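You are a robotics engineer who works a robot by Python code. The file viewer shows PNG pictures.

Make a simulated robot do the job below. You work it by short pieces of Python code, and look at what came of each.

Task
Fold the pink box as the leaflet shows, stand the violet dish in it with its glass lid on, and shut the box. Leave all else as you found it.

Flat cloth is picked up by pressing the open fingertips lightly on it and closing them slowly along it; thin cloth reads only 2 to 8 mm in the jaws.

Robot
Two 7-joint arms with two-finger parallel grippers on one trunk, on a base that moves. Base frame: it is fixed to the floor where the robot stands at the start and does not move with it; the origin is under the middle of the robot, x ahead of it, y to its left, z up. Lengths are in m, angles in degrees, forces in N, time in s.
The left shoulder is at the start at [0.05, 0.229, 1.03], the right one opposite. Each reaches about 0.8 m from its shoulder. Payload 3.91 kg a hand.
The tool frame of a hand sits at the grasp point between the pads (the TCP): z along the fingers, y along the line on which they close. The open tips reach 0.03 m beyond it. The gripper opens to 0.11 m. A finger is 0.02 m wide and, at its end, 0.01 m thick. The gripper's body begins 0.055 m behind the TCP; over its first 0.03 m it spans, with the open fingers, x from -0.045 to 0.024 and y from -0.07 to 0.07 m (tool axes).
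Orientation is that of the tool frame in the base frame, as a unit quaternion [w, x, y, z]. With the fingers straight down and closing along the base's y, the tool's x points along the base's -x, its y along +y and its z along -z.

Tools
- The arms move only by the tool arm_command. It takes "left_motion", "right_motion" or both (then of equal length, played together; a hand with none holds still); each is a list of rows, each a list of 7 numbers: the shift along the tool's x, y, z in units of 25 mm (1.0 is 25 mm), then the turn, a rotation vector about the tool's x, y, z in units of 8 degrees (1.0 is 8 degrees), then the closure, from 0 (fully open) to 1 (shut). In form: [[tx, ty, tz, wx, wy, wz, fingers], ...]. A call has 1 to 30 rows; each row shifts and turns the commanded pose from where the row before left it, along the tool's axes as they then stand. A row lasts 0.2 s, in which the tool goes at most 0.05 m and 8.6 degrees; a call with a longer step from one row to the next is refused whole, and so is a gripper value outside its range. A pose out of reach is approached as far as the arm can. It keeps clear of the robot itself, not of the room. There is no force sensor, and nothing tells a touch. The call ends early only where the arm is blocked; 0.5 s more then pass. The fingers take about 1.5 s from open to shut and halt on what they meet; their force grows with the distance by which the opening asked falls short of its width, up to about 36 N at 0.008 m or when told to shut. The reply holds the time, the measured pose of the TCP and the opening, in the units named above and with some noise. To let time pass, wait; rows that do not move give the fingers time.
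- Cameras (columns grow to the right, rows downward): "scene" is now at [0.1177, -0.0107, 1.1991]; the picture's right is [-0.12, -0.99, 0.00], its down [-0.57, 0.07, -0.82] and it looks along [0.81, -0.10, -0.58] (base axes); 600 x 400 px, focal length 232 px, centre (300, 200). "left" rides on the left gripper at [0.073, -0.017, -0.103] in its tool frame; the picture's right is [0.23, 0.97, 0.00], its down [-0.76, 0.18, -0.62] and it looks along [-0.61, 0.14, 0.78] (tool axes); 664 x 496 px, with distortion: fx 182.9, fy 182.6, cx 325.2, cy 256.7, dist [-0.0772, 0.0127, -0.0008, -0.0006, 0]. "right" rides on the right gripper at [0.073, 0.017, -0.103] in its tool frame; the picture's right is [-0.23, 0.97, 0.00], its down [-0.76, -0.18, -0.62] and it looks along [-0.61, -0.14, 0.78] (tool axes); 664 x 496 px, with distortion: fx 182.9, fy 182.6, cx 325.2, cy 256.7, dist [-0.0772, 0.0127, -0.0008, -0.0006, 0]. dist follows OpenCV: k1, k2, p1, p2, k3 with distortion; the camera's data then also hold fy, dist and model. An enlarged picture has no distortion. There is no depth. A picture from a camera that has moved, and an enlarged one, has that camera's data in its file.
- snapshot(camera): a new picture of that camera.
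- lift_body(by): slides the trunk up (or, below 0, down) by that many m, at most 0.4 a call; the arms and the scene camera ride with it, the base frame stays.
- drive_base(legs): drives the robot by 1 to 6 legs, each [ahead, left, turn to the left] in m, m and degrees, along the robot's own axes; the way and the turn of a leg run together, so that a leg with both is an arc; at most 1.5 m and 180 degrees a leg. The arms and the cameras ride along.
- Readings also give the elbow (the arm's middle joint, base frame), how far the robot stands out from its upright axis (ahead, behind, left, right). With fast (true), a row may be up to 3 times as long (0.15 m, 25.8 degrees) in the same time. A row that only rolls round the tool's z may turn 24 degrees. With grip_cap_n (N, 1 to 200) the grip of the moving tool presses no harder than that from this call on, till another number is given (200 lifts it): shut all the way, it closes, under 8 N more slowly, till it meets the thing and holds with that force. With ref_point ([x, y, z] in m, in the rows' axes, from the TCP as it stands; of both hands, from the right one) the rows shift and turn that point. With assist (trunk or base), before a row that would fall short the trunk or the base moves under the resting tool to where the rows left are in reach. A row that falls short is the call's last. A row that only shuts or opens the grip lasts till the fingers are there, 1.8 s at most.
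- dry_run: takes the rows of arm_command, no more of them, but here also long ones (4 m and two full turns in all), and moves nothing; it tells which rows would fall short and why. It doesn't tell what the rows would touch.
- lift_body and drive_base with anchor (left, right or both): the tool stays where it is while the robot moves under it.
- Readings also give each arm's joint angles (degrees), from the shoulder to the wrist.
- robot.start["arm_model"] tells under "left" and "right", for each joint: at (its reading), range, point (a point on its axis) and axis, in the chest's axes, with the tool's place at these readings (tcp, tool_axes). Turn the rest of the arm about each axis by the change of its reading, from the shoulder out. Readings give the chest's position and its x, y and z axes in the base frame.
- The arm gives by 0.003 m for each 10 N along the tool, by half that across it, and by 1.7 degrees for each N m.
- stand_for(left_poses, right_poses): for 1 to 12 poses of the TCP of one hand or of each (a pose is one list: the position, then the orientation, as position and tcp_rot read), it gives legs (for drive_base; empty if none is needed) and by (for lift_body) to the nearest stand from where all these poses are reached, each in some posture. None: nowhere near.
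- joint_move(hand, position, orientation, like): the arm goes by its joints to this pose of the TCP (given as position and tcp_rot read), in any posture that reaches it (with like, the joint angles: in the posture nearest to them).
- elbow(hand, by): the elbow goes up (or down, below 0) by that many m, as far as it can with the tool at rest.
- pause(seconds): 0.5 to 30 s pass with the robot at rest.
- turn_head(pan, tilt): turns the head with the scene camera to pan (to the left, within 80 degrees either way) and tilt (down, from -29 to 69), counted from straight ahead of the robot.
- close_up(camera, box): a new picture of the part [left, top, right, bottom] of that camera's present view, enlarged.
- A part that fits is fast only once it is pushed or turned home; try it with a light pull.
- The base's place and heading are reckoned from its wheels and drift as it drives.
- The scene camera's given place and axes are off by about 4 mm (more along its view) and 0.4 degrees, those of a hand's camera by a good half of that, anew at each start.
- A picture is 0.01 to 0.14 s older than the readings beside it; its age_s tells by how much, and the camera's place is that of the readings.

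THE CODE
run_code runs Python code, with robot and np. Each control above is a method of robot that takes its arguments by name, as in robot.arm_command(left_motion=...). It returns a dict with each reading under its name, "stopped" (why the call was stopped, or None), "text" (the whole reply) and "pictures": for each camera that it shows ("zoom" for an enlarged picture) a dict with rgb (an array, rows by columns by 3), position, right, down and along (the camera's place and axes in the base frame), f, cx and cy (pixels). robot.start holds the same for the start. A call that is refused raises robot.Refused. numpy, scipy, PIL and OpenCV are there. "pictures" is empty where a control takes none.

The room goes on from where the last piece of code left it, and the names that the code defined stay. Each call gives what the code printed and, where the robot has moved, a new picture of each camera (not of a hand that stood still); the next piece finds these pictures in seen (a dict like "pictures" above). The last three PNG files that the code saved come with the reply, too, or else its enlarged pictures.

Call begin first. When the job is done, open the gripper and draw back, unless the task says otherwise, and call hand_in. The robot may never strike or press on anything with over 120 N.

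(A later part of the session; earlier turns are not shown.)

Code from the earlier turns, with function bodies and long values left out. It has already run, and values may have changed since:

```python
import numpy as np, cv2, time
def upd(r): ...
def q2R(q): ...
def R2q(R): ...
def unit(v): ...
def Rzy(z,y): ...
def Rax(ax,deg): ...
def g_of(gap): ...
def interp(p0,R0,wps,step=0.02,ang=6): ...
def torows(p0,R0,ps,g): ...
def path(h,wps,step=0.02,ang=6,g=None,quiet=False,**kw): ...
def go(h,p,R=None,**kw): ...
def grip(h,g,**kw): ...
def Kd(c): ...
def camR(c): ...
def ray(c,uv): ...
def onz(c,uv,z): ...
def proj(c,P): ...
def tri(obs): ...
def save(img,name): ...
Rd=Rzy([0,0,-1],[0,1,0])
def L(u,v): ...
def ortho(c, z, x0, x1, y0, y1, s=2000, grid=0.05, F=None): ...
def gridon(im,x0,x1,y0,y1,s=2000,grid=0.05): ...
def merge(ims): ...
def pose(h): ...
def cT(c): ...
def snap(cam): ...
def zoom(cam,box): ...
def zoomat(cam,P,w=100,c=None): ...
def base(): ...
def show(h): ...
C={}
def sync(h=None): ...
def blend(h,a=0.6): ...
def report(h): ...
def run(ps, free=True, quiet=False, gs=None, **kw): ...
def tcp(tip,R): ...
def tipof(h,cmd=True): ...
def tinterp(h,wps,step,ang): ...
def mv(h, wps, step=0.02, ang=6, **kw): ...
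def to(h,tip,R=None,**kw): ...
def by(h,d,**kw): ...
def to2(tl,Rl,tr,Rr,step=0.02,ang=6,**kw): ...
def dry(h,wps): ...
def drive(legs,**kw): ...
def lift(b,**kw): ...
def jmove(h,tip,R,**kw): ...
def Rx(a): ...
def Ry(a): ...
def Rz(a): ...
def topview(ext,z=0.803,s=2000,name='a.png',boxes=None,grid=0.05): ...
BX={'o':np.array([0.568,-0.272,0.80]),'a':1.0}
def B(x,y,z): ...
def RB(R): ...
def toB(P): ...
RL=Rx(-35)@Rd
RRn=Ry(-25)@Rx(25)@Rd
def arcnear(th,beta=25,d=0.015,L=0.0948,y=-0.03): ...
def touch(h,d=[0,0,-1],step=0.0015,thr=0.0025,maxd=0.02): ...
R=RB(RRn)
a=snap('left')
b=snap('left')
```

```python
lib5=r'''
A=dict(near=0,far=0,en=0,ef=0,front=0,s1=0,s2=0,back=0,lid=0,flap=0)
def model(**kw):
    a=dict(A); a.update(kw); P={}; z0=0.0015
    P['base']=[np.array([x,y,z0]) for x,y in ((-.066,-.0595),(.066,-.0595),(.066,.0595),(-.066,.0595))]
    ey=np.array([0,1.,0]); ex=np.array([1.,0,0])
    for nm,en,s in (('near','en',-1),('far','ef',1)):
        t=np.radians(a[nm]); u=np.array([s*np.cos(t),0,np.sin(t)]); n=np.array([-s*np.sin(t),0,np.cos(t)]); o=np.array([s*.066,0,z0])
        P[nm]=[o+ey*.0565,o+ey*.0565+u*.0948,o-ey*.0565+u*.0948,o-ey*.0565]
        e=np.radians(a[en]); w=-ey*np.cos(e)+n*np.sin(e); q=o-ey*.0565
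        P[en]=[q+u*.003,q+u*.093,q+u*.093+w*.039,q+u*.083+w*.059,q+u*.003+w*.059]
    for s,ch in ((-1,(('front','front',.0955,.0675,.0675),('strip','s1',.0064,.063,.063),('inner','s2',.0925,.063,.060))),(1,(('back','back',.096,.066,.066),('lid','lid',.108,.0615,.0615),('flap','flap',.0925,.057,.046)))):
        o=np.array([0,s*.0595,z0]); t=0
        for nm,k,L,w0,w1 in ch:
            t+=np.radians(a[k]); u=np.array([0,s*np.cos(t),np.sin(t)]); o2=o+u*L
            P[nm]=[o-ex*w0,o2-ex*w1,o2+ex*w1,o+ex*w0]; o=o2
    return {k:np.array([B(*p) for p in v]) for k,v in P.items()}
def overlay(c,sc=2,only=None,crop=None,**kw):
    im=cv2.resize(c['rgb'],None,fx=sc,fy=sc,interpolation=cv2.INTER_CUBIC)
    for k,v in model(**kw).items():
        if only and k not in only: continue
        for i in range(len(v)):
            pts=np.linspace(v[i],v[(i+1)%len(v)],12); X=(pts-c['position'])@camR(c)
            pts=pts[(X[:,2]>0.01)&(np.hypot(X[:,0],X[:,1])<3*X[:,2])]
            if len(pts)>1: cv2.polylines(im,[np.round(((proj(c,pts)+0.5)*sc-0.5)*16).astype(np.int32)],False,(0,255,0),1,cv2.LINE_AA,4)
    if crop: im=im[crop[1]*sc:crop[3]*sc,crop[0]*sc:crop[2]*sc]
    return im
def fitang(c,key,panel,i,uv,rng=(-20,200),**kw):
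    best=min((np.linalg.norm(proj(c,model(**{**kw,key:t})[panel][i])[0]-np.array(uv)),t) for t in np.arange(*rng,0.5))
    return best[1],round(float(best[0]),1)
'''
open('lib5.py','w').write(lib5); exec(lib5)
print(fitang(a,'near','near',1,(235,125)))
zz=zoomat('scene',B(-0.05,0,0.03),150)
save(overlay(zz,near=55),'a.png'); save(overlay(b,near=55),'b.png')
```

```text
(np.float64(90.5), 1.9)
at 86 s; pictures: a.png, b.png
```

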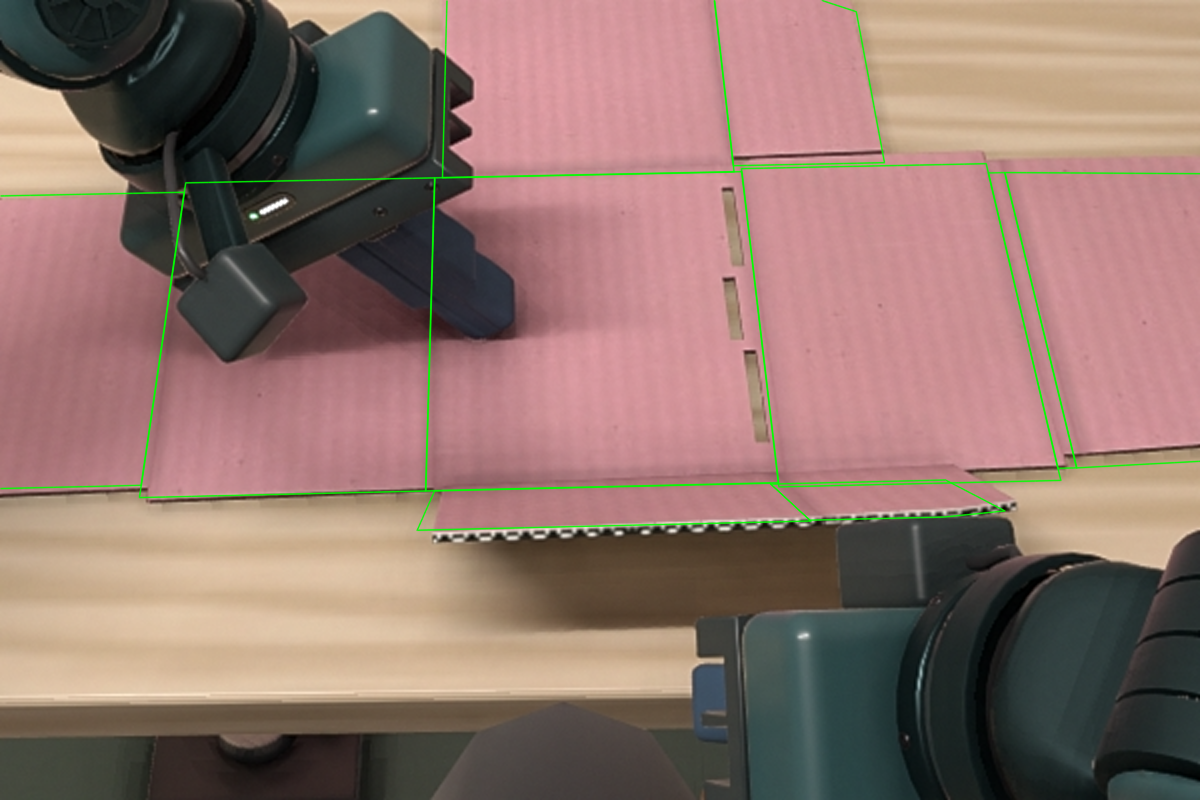

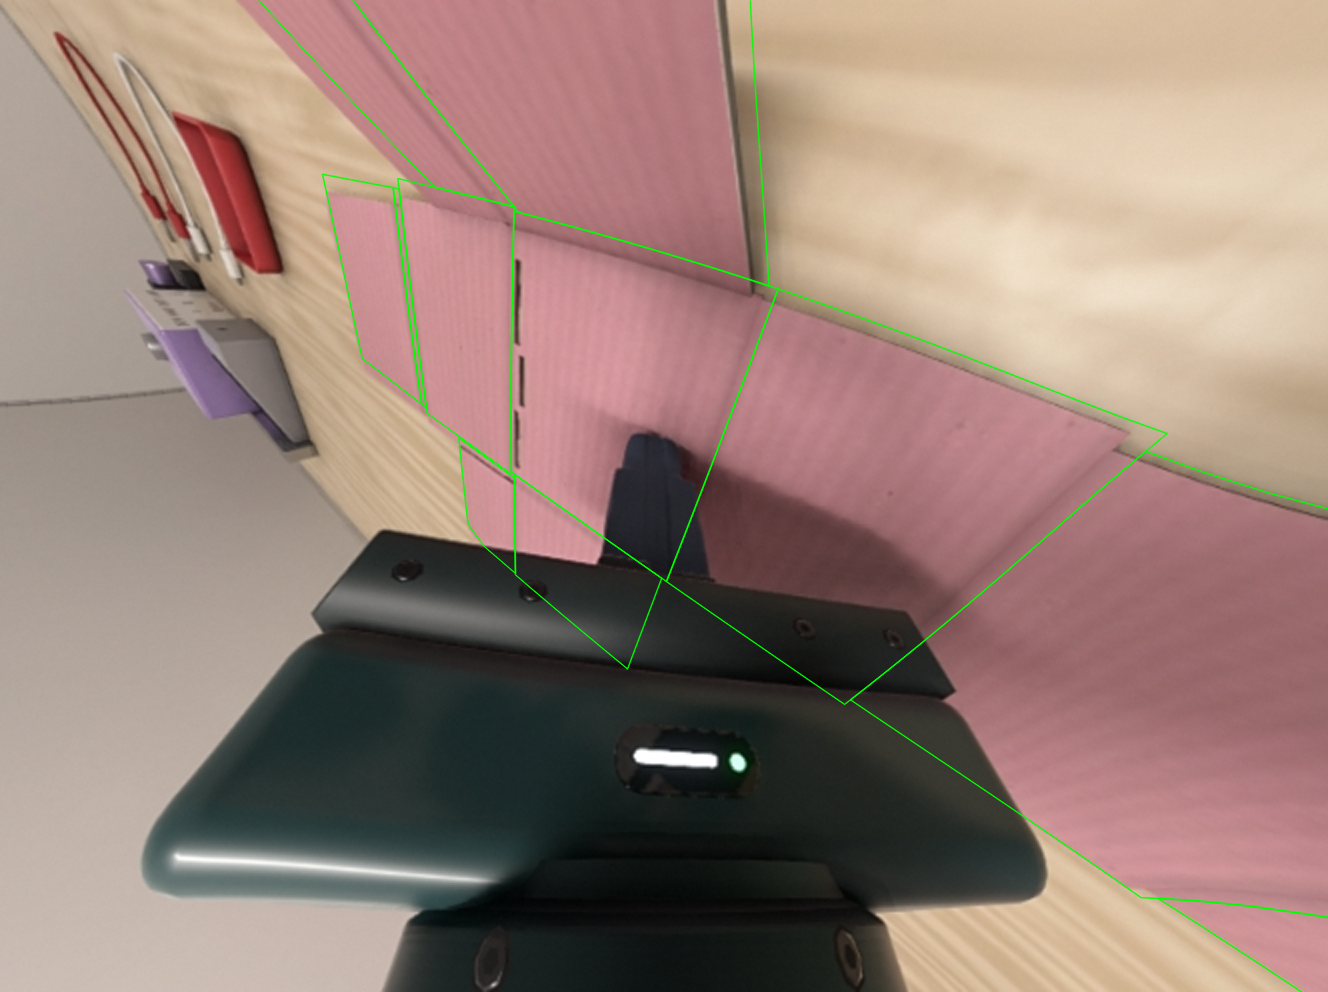

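```python
def fitbox(obs,free=(),verbose=True,**kw):
    # obs: [(cam,panel,i,(u,v))]
    from scipy.optimize import least_squares
    o0=BX['o'].copy(); a0=BX['a']; A.update(kw)
    def res(x):
        BX['o']=o0+np.array([x[0],x[1],0])/1000; BX['a']=a0+x[2]
        m=model(**{k:A[k]+x[3+j] for j,k in enumerate(free)}); r=[]
        for c,p,i,uv in obs:
            o,d=ray(c,uv); v=m[p][i]-o; r+=list((v-d*(v@d))*1000)
        return np.array(r+list(x*0.01))
    s=least_squares(res,np.zeros(3+len(free))); r=res(s.x)
    for j,k in enumerate(free): A[k]+=s.x[3+j]
    if verbose: print('box',BX['o'],round(BX['a'],2),{k:round(float(A[k]),1) for k in free},'res',np.round(np.linalg.norm(r[:3*len(obs)].reshape(-1,3),axis=1),1))
h=lambda u,v:((u+.5)/2-.5,(v+.5)/2-.5)
fitbox([(zz,'back',1,h(148,499)),(zz,'front',1,h(1058,467)),(zz,'front',2,h(985,153)),(zz,'near',1,h(434,539)),(zz,'en',3,h(1016,507)),(zz,'ef',4,h(880,153))],free=('near',),near=53)
R=RB(RRn)
mv('right',[(arcnear(t,y=-0.015),R) for t in range(35,91,5)],free=False)
a=snap('left')
upd(robot.pause(seconds=15))
mv('right',[(arcnear(t,y=-0.015),R) for t in range(85,29,-5)],free=False)
z1=zoomat('scene',B(-0.05,0,0.03),150)
upd(robot.pause(seconds=10))
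z2=zoomat('scene',B(-0.05,0,0.03),150)
save(overlay(z1),'a.png'); save(overlay(z2),'b.png')
```

```text
box [ 0.5702 -0.2733  0.8   ] 2.16 {'near': 52.8} res [0.5 2.3 0.8 1.1 0.5 0.7]
right tip [ 0.4956 -0.29    0.8769] err mm [0.4 1.1 0.1] deg [ 0.   0.3 -0.2] gap 0.0002
right tip [ 0.4201 -0.2942  0.8304] err mm [ 0.6 -0.3 -0.4] deg [ 0.   0.1 -0.1] gap 0.0002
at 117 s; pictures: scene, right, a.png, b.png
```

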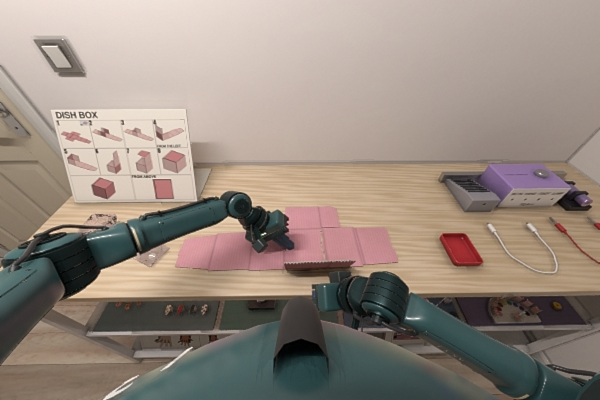

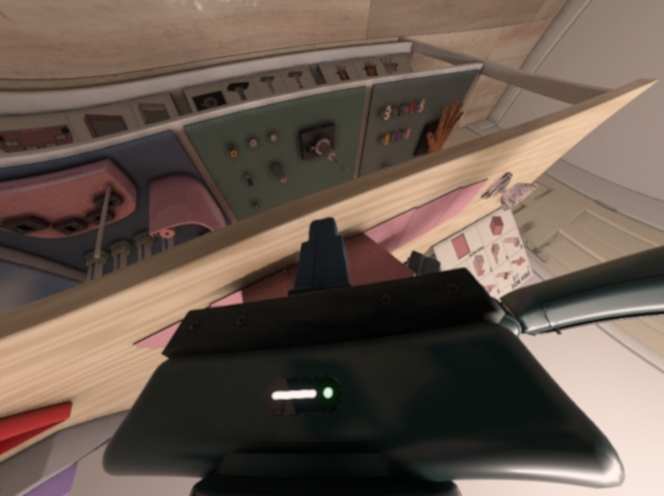

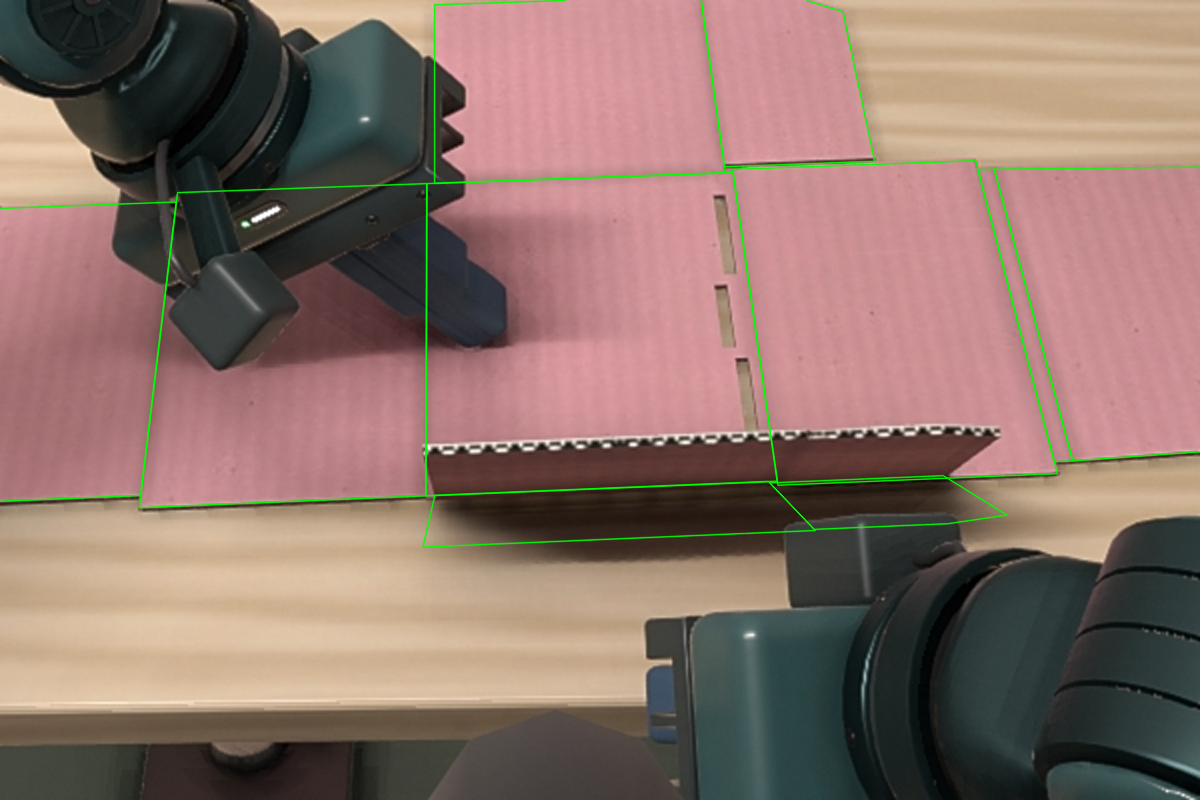

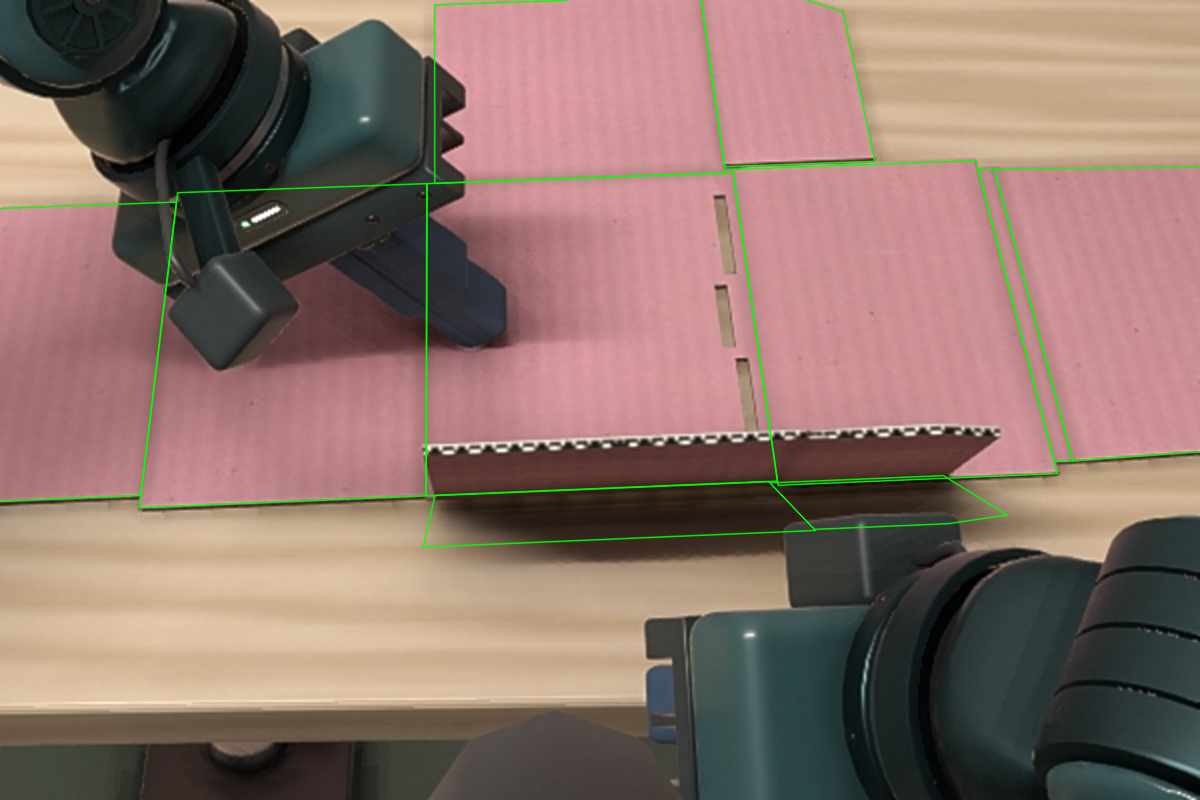

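```python
print(fitang(z2,'near','near',1,h(425,451)))
save(overlay(a,near=90),'a.png')
```

```text
(np.float64(69.0), 2.1)
at 117 s; pictures: a.png
```

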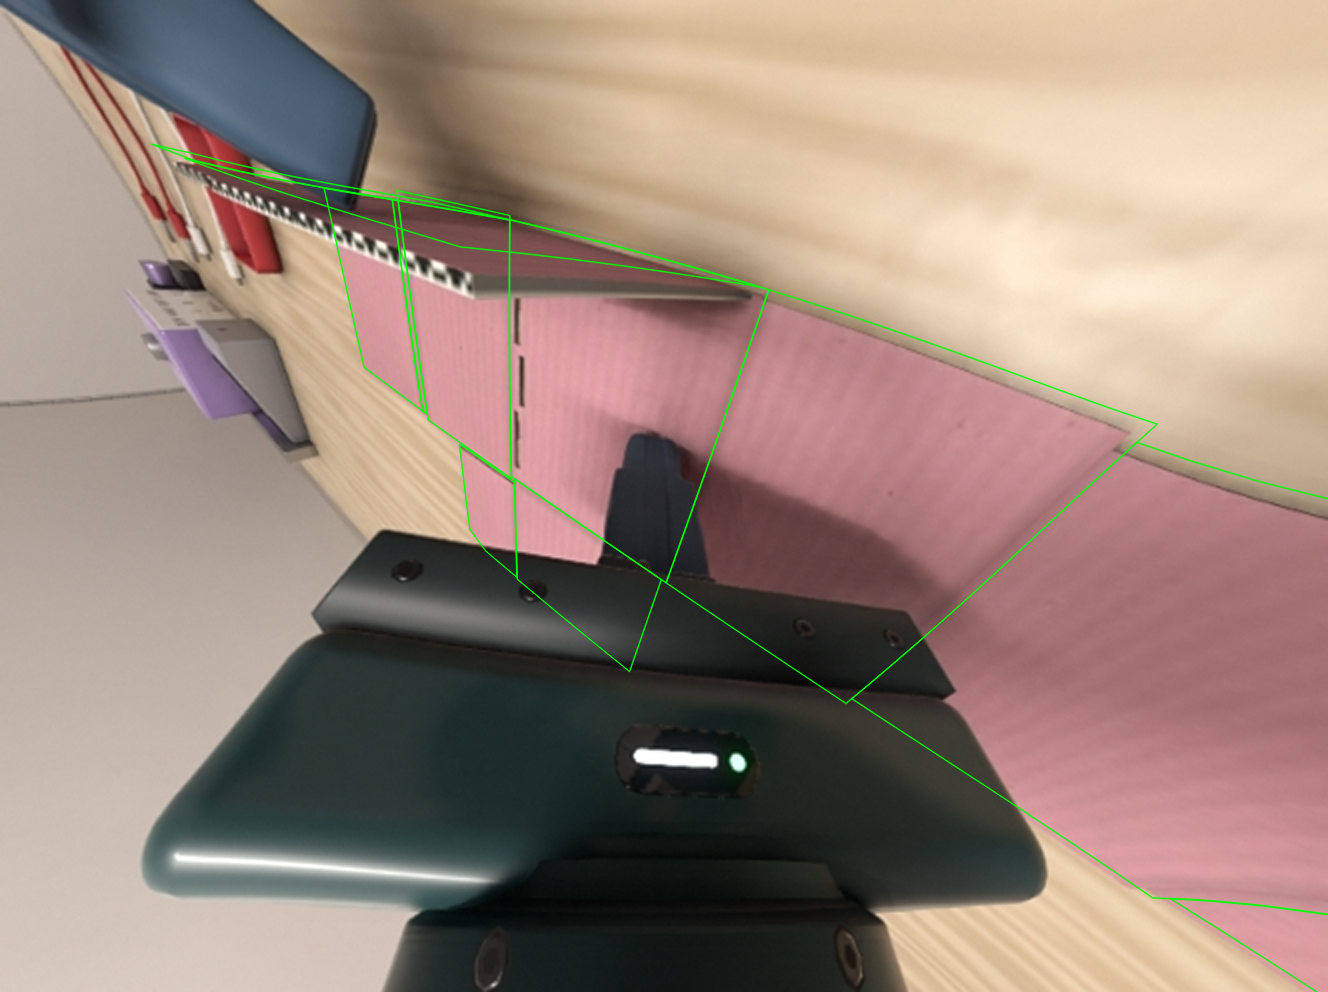

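```python
t0=time.time()
mv('right',[(arcnear(t,y=-0.015),R) for t in range(35,91,5)],free=False)
upd(robot.pause(seconds=30))
mv('right',[(arcnear(t,y=-0.015),R) for t in range(85,29,-5)],free=False)
z2=zoomat('scene',B(-0.05,0,0.03),150)
save(overlay(z2,near=69),'b.png'); print(time.time()-t0)
```

```text
right tip [ 0.4964 -0.2902  0.8761] err mm [ 1.2  1.  -0.7] deg [ 0.   0.3 -0.2] gap 0.0002
right tip [ 0.4209 -0.2949  0.8321] err mm [ 1.3 -0.9  1.2] deg [ 0.   0.  -0.1] gap 0.0002
21.873003482818604
at 152 s; pictures: scene, b.png
```

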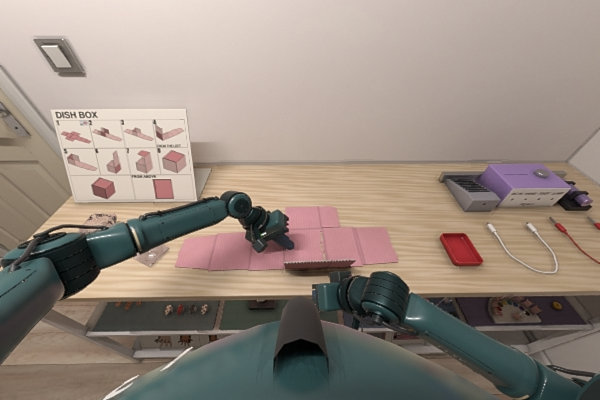

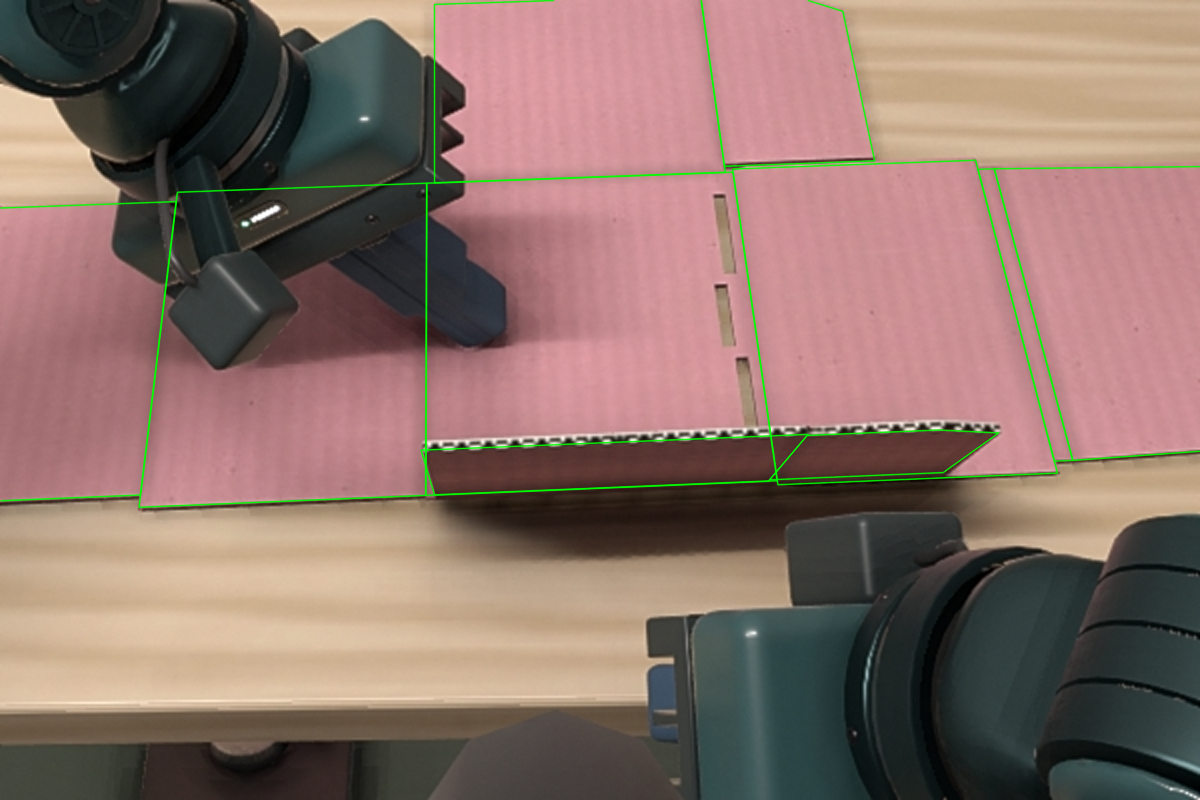

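```python
mv('right',[(arcnear(t,y=-0.015),R) for t in list(range(35,111,5))+[111]],free=False)
a=snap('left')
upd(robot.pause(seconds=12))
mv('right',[(arcnear(t,y=-0.015),R) for t in range(105,59,-5)],free=False)
b=snap('left')
save(overlay(a,near=114),'a.png');save(overlay(b,near=88),'b.png')
```

```text
right tip [ 0.5232 -0.2897  0.8718] err mm [-0.7  0.3  0.2] deg [ 0.   0.1 -0.2] gap 0.0002
right tip [ 0.4541 -0.2951  0.8661] err mm [-0.2 -2.3  0.6] deg [-0.1 -0.1 -0.3] gap 0.0002
at 170 s; pictures: scene, right, a.png, b.png
```

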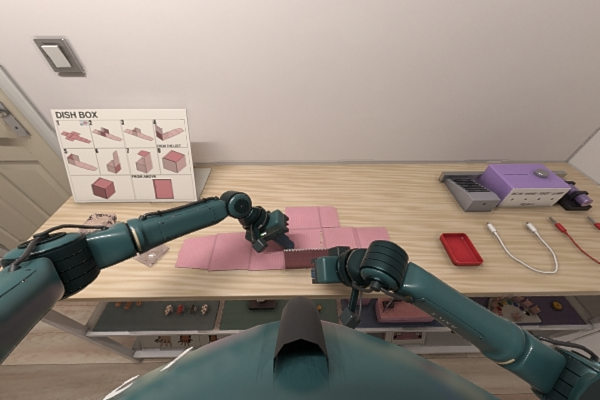

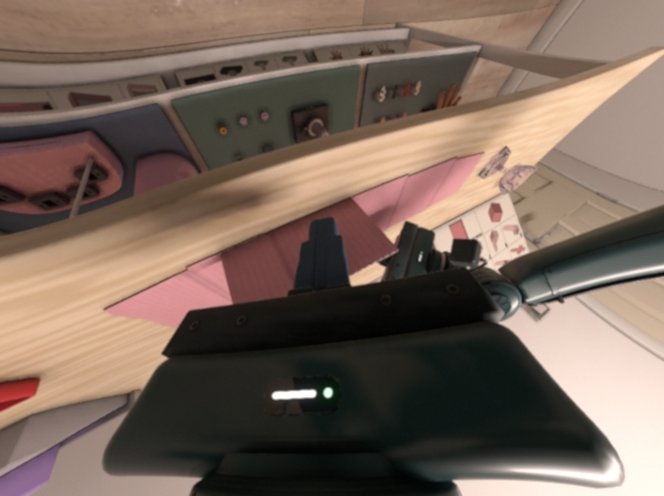

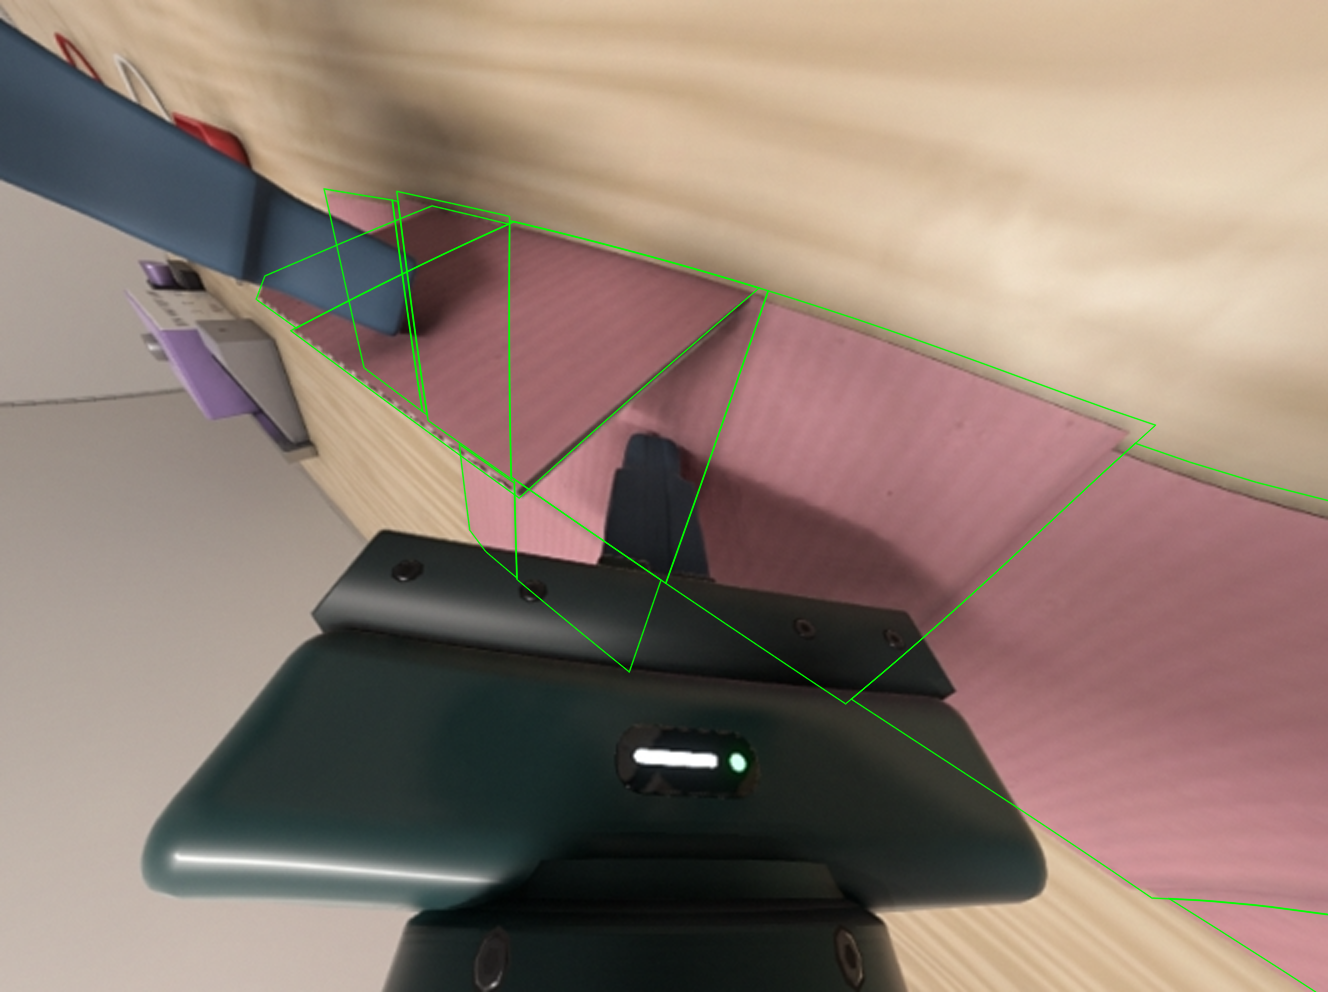

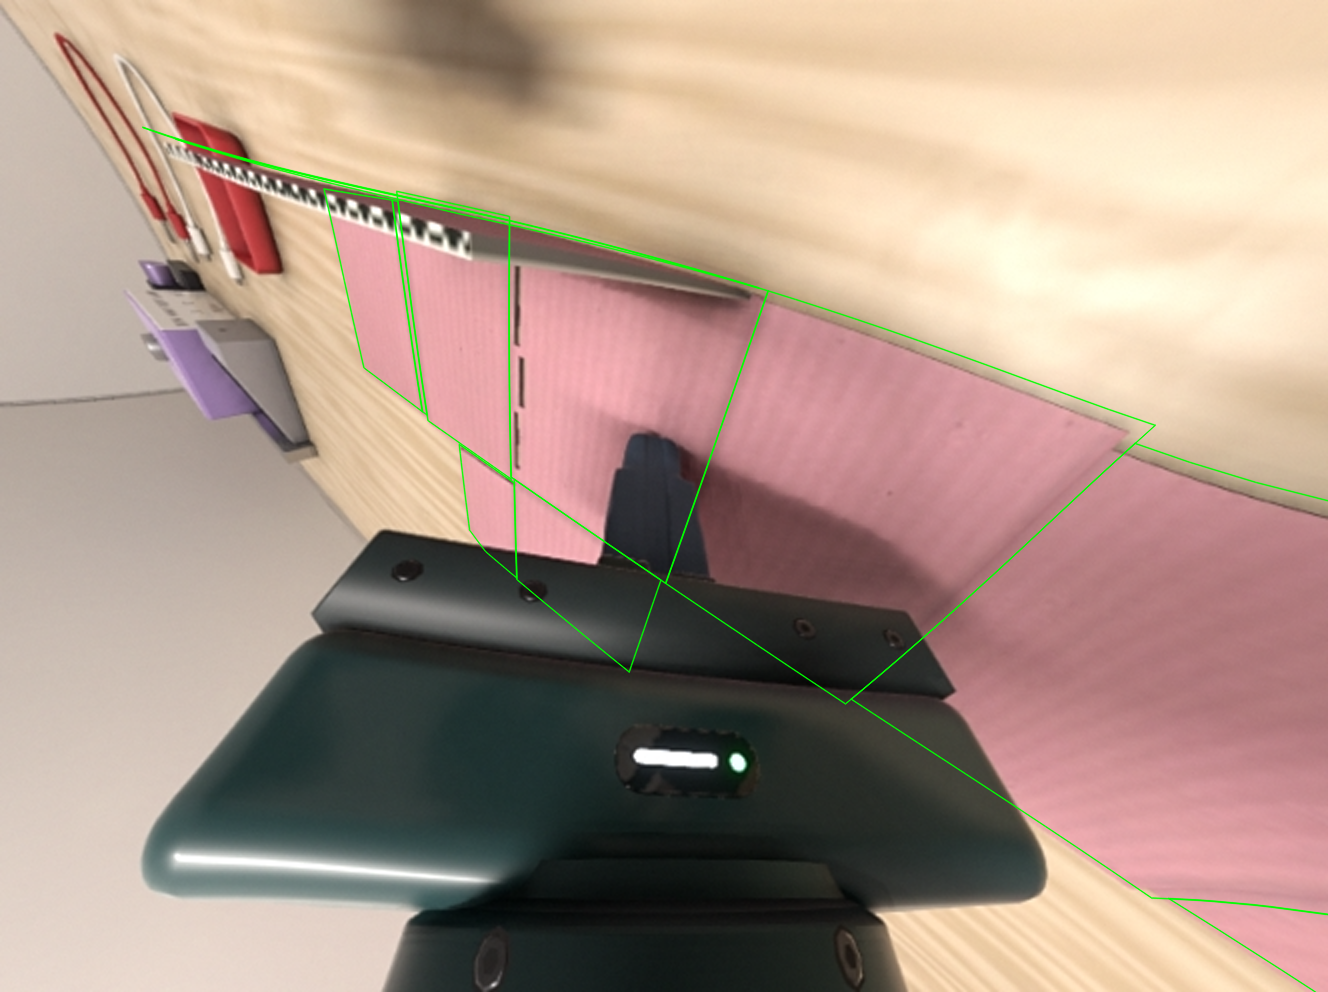

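```python
A['near']=89
by('right',[-0.01,0,0.07],quiet=True)
Rf=Rzy([0,0,-1],[-1,0,0]); print(Rf[:,0])
to('right',[0.47,-0.42,0.96],Rd,quiet=True)
to('left',B(0,0.035,0.02),RB(RL),step=0.01,quiet=True)
to('left',B(-0.06,0.13,0.13),RB(RL),quiet=True)
drive([[0.065,0,0]]); lift(-0.05)
dry('right',[([0.62,-0.38,0.92],RB(Rf)),(B(0.11,-0.025,0.03),RB(Rf)),(B(0.11,-0.025,0.0),RB(Rf)),(B(0.11,-0.025,0.02),RB(Ry(20)@Rf)),(B(0.08,-0.025,0.06),RB(Ry(20)@Rf))])
print((Ry(20)@Rf)[:,2])
show('right'); show('left')
```

```text
[-0. -1. -0.]
base [ 0.1428 -0.2559 -0.7   ]
chest [0.1848, -0.2283, 1.1721]
right right hand would fall short: row 1, 2, 3, 4, 5 (row 1: joint 7 at its end (1 is at the shoulder); short by 0.035 m and 34.0 degrees; another posture of the arm reaches the last pose; with assist the robot looks for a place from which the rows are in reach)
[-0.342   0.     -0.9397]
right p [ 0.5368 -0.4203  0.9403] z [-0.0058  0.0025 -1.    ] y [-0.0052  1.      0.0025] gap 0.0002 q [55.3, 39.8, -57.0, 116.7, -109.9, 108.9, -114.8] el [ 0.4021 -0.6726  1.04  ]
left p [ 0.5687 -0.127   0.9049] z [ 0.0158 -0.5728 -0.8196] y [-0.0277  0.8191 -0.573 ] gap 0.0 q [61.3, 54.0, -75.1, 108.8, 94.0, -59.1, 48.7] el [0.3722 0.2109 1.081 ]
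at 179 s; pictures: scene, right, left
```

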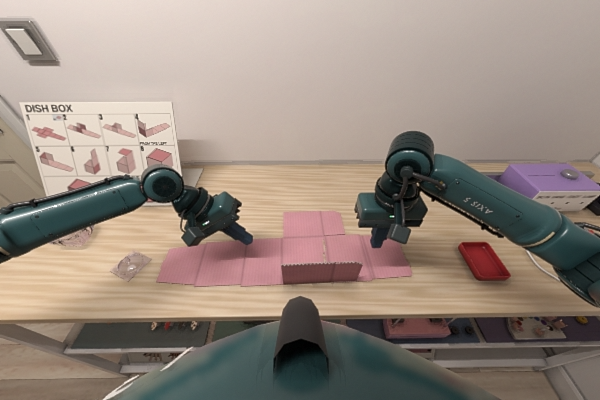

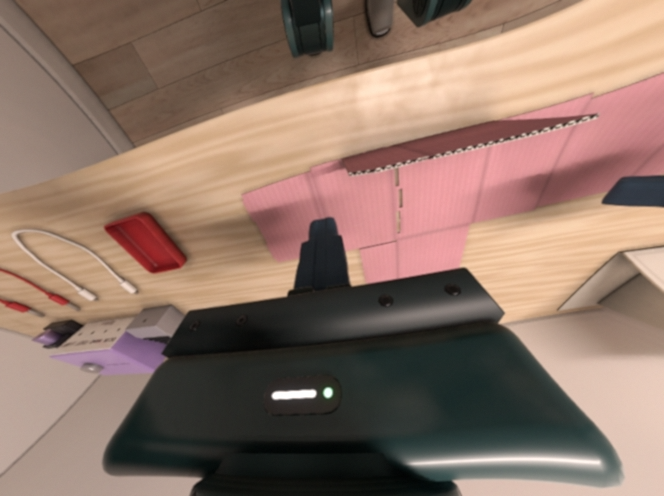

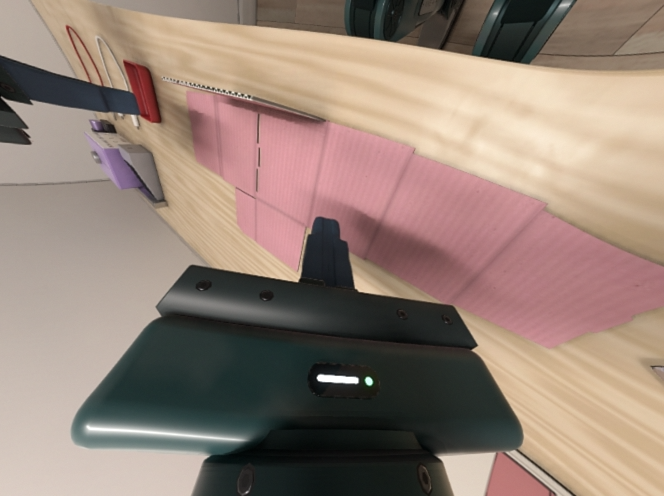

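```python
to('left',B(-0.03,0.20,0.10),RB(RL),quiet=True)
zz=zoomat('scene',B(0.02,-0.02,0.02),170); save(overlay(zz),'a.png')
Rf=Rzy([0,0,-1],[1,0,0])
dry('right',[([0.62,-0.36,0.93],RB(Rf)),(B(0.11,0,0.03),RB(Rf)),(B(0.11,0,0.0),RB(Rf)),(B(0.10,0,0.02),RB(Ry(-20)@Rf)),(B(0.09,0,0.035),RB(Ry(-35)@Rf))])
```

```text
right every row is in reach
at 180 s; pictures: scene, left, a.png
```

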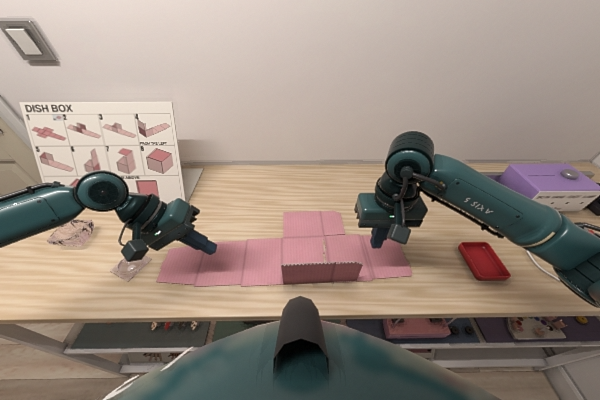

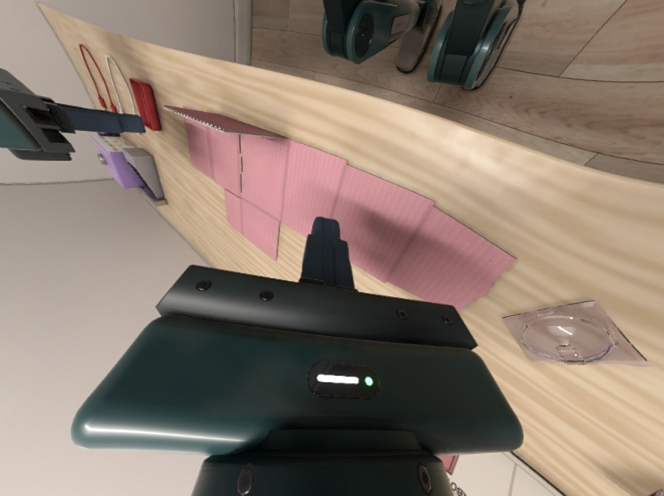

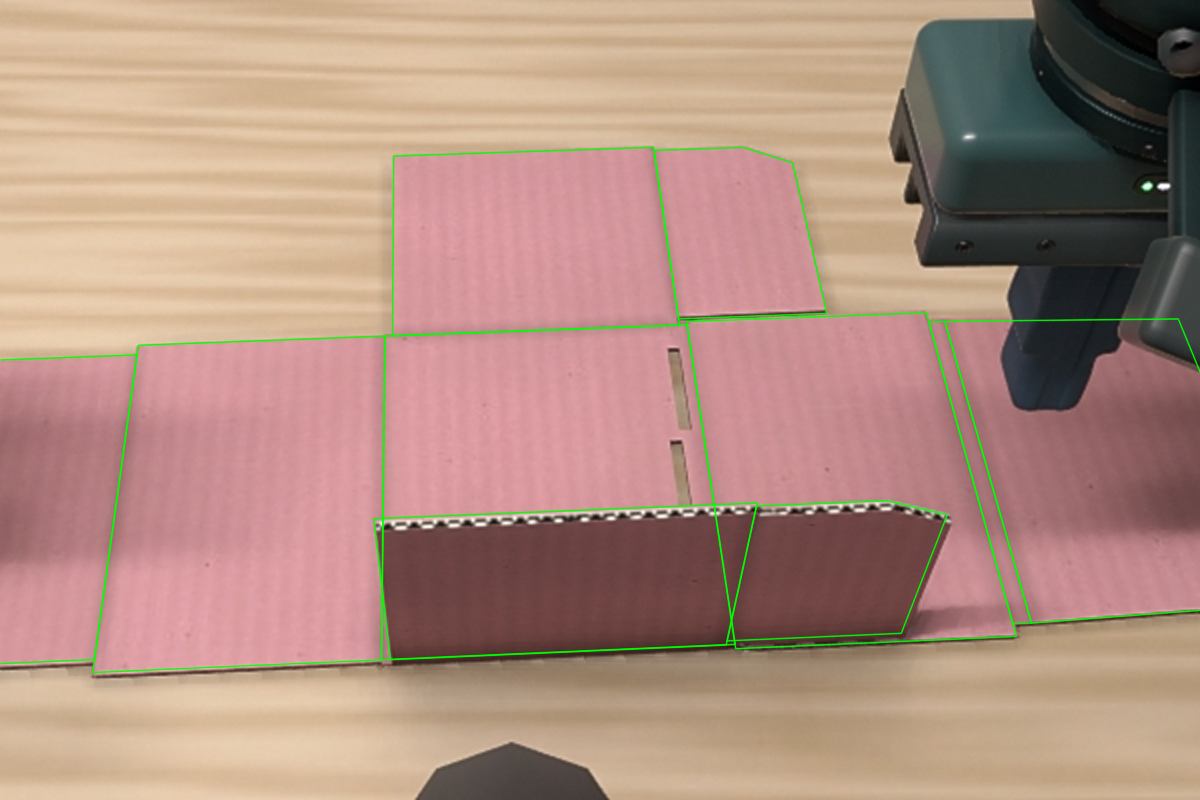

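```python
A['near']=88
to('right',[0.64,-0.34,0.93],RB(Rf),ang=8,quiet=True)
grip('right',0.0)
R0=RB(Ry(1.5)@Rf)
to('right',B(0.110,-0.005,0.03),R0)
to('right',B(0.110,-0.005,0.008),R0,step=0.01)
to('left',B(0.10,0.17,0.06),RB(RL))
z=zoomat('left',B(0.13,0,0.0),160)
z2=zoomat('right',B(0.11,0,0.0),300)
```

```text
right gap 0.1102
right tip [ 0.6801 -0.2737  0.828 ] err mm [-0.3  0.5 -2. ] deg [-0.3 -0.3  0.1] gap 0.1102
right tip [ 0.6809 -0.274   0.8076] err mm [ 0.7 -0.1 -0.4] deg [ 0.3  0.1 -0.2] gap 0.1102
left tip [ 0.6629 -0.0986  0.8601] err mm [-0.8  1.   0. ] deg [-0.1  0.1  0.3] gap 0.0
at 190 s; pictures: scene, right, left, 158_zoom.png, 160_zoom.png
```

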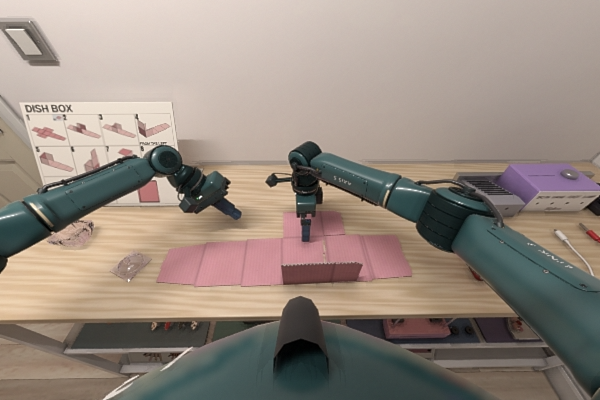

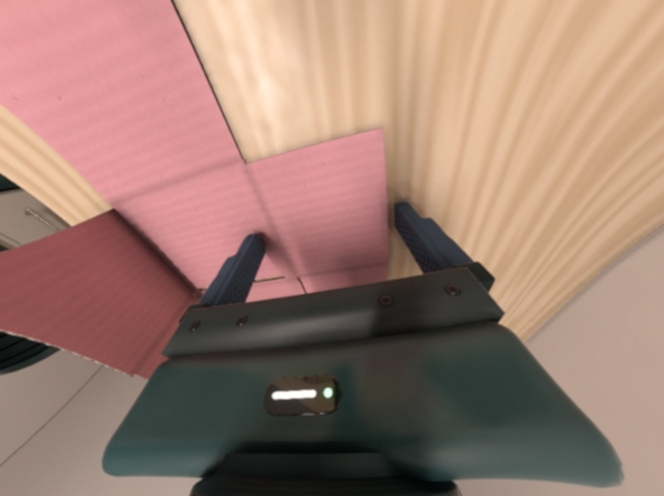

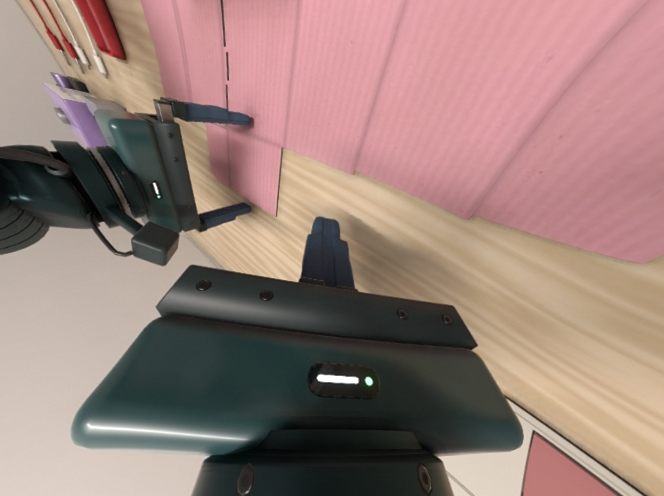

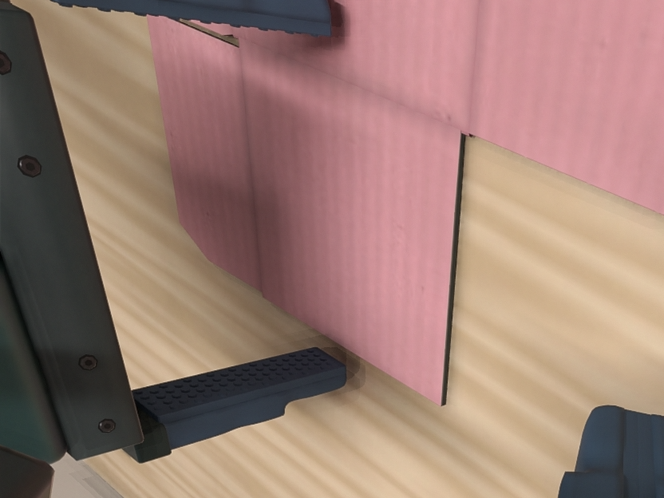

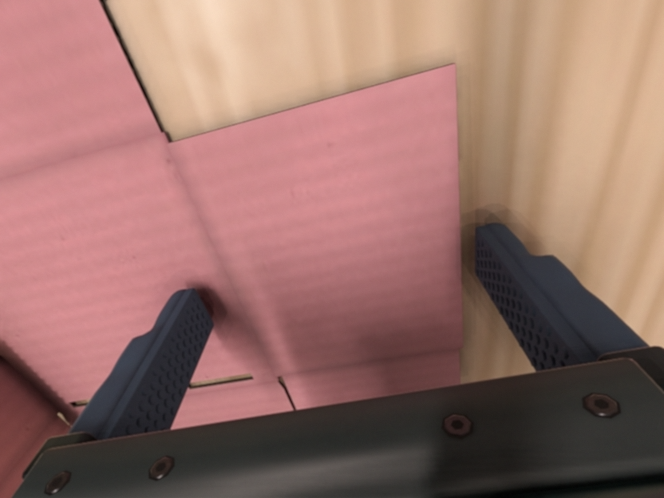

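```python
to('right',B(0.108,-0.005,0.005),R0,step=0.01,free=False,quiet=True)
to('right',B(0.108,-0.005,-0.0012),R0,step=0.002,free=False)
grip('right',g_of(0.102),grip_cap_n=4)
piv=tipof('right')-R0[:,1]*0.056
def rock(a0,a1,piv,R0,tip0,da=1.5):
    n=int(np.ceil(abs(a1-a0)/da)); w=[]
    for i in range(1,n+1):
        Q=Rz(BX['a'])@Ry(-(a0+(a1-a0)*i/n))@Rz(-BX['a']); w.append((piv+Q@(tip0-piv),Q@R0))
    return w
tip0=tipof('right')
mv('right',rock(0,8,piv,R0,tip0,1.0),free=False)
z=zoomat('left',B(0.12,0,0.0),180)
```

```text
right tip [ 0.6769 -0.2755  0.8022] err mm [-1.3 -1.2  3.4] deg [-0.2 -0.  -0.1] gap 0.1101
right gap 0.102
right tip [ 0.6757 -0.2746  0.8087] err mm [-2.1 -0.3  2.1] deg [-0.2  0.3 -0.1] gap 0.1013
at 194 s; pictures: scene, right, 167_zoom.png
```

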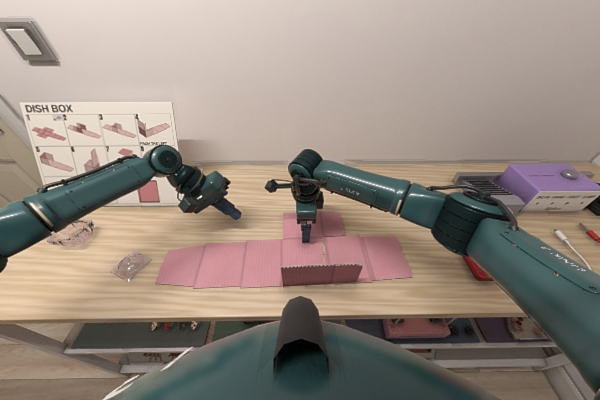

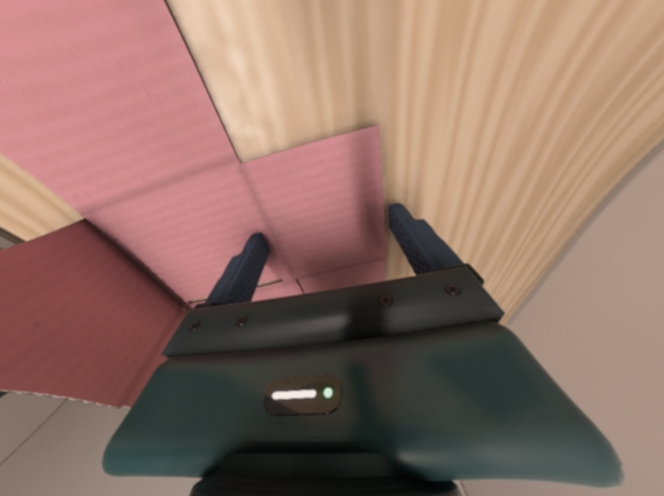

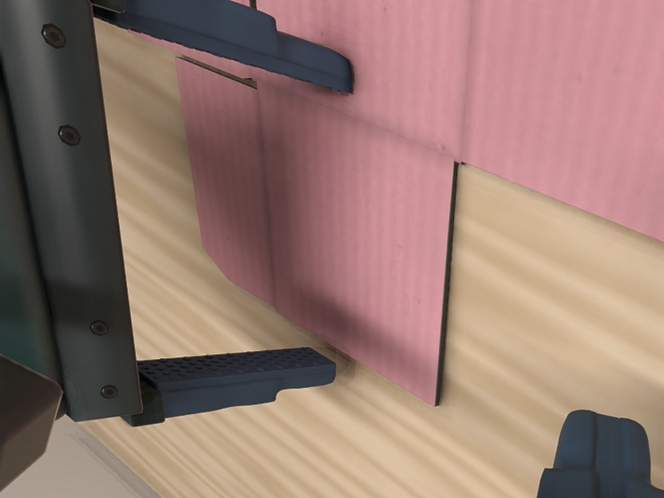

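```python
by('right',[0,0,0.012],step=0.006,free=False,quiet=True)
grip('right',0.0)
to('right',B(0.105,-0.005,0.015),R0)
to('right',B(0.105,-0.005,0.010),R0)
cr=snap('right'); save(overlay(cr),'a.png')
zz=zoomat('scene',B(0.02,-0.02,0.02),170); save(overlay(zz),'b.png')
```

```text
right gap 0.1097
right tip [ 0.6732 -0.2745  0.8166] err mm [-2.  -0.4  1.6] deg [ 0.2  0.2 -0.1] gap 0.1097
right tip [ 0.6751 -0.2751  0.8106] err mm [-0.1 -0.6  0.6] deg [-0.3  0.2 -0.1] gap 0.1097
at 197 s; pictures: scene, right, a.png, b.png
```

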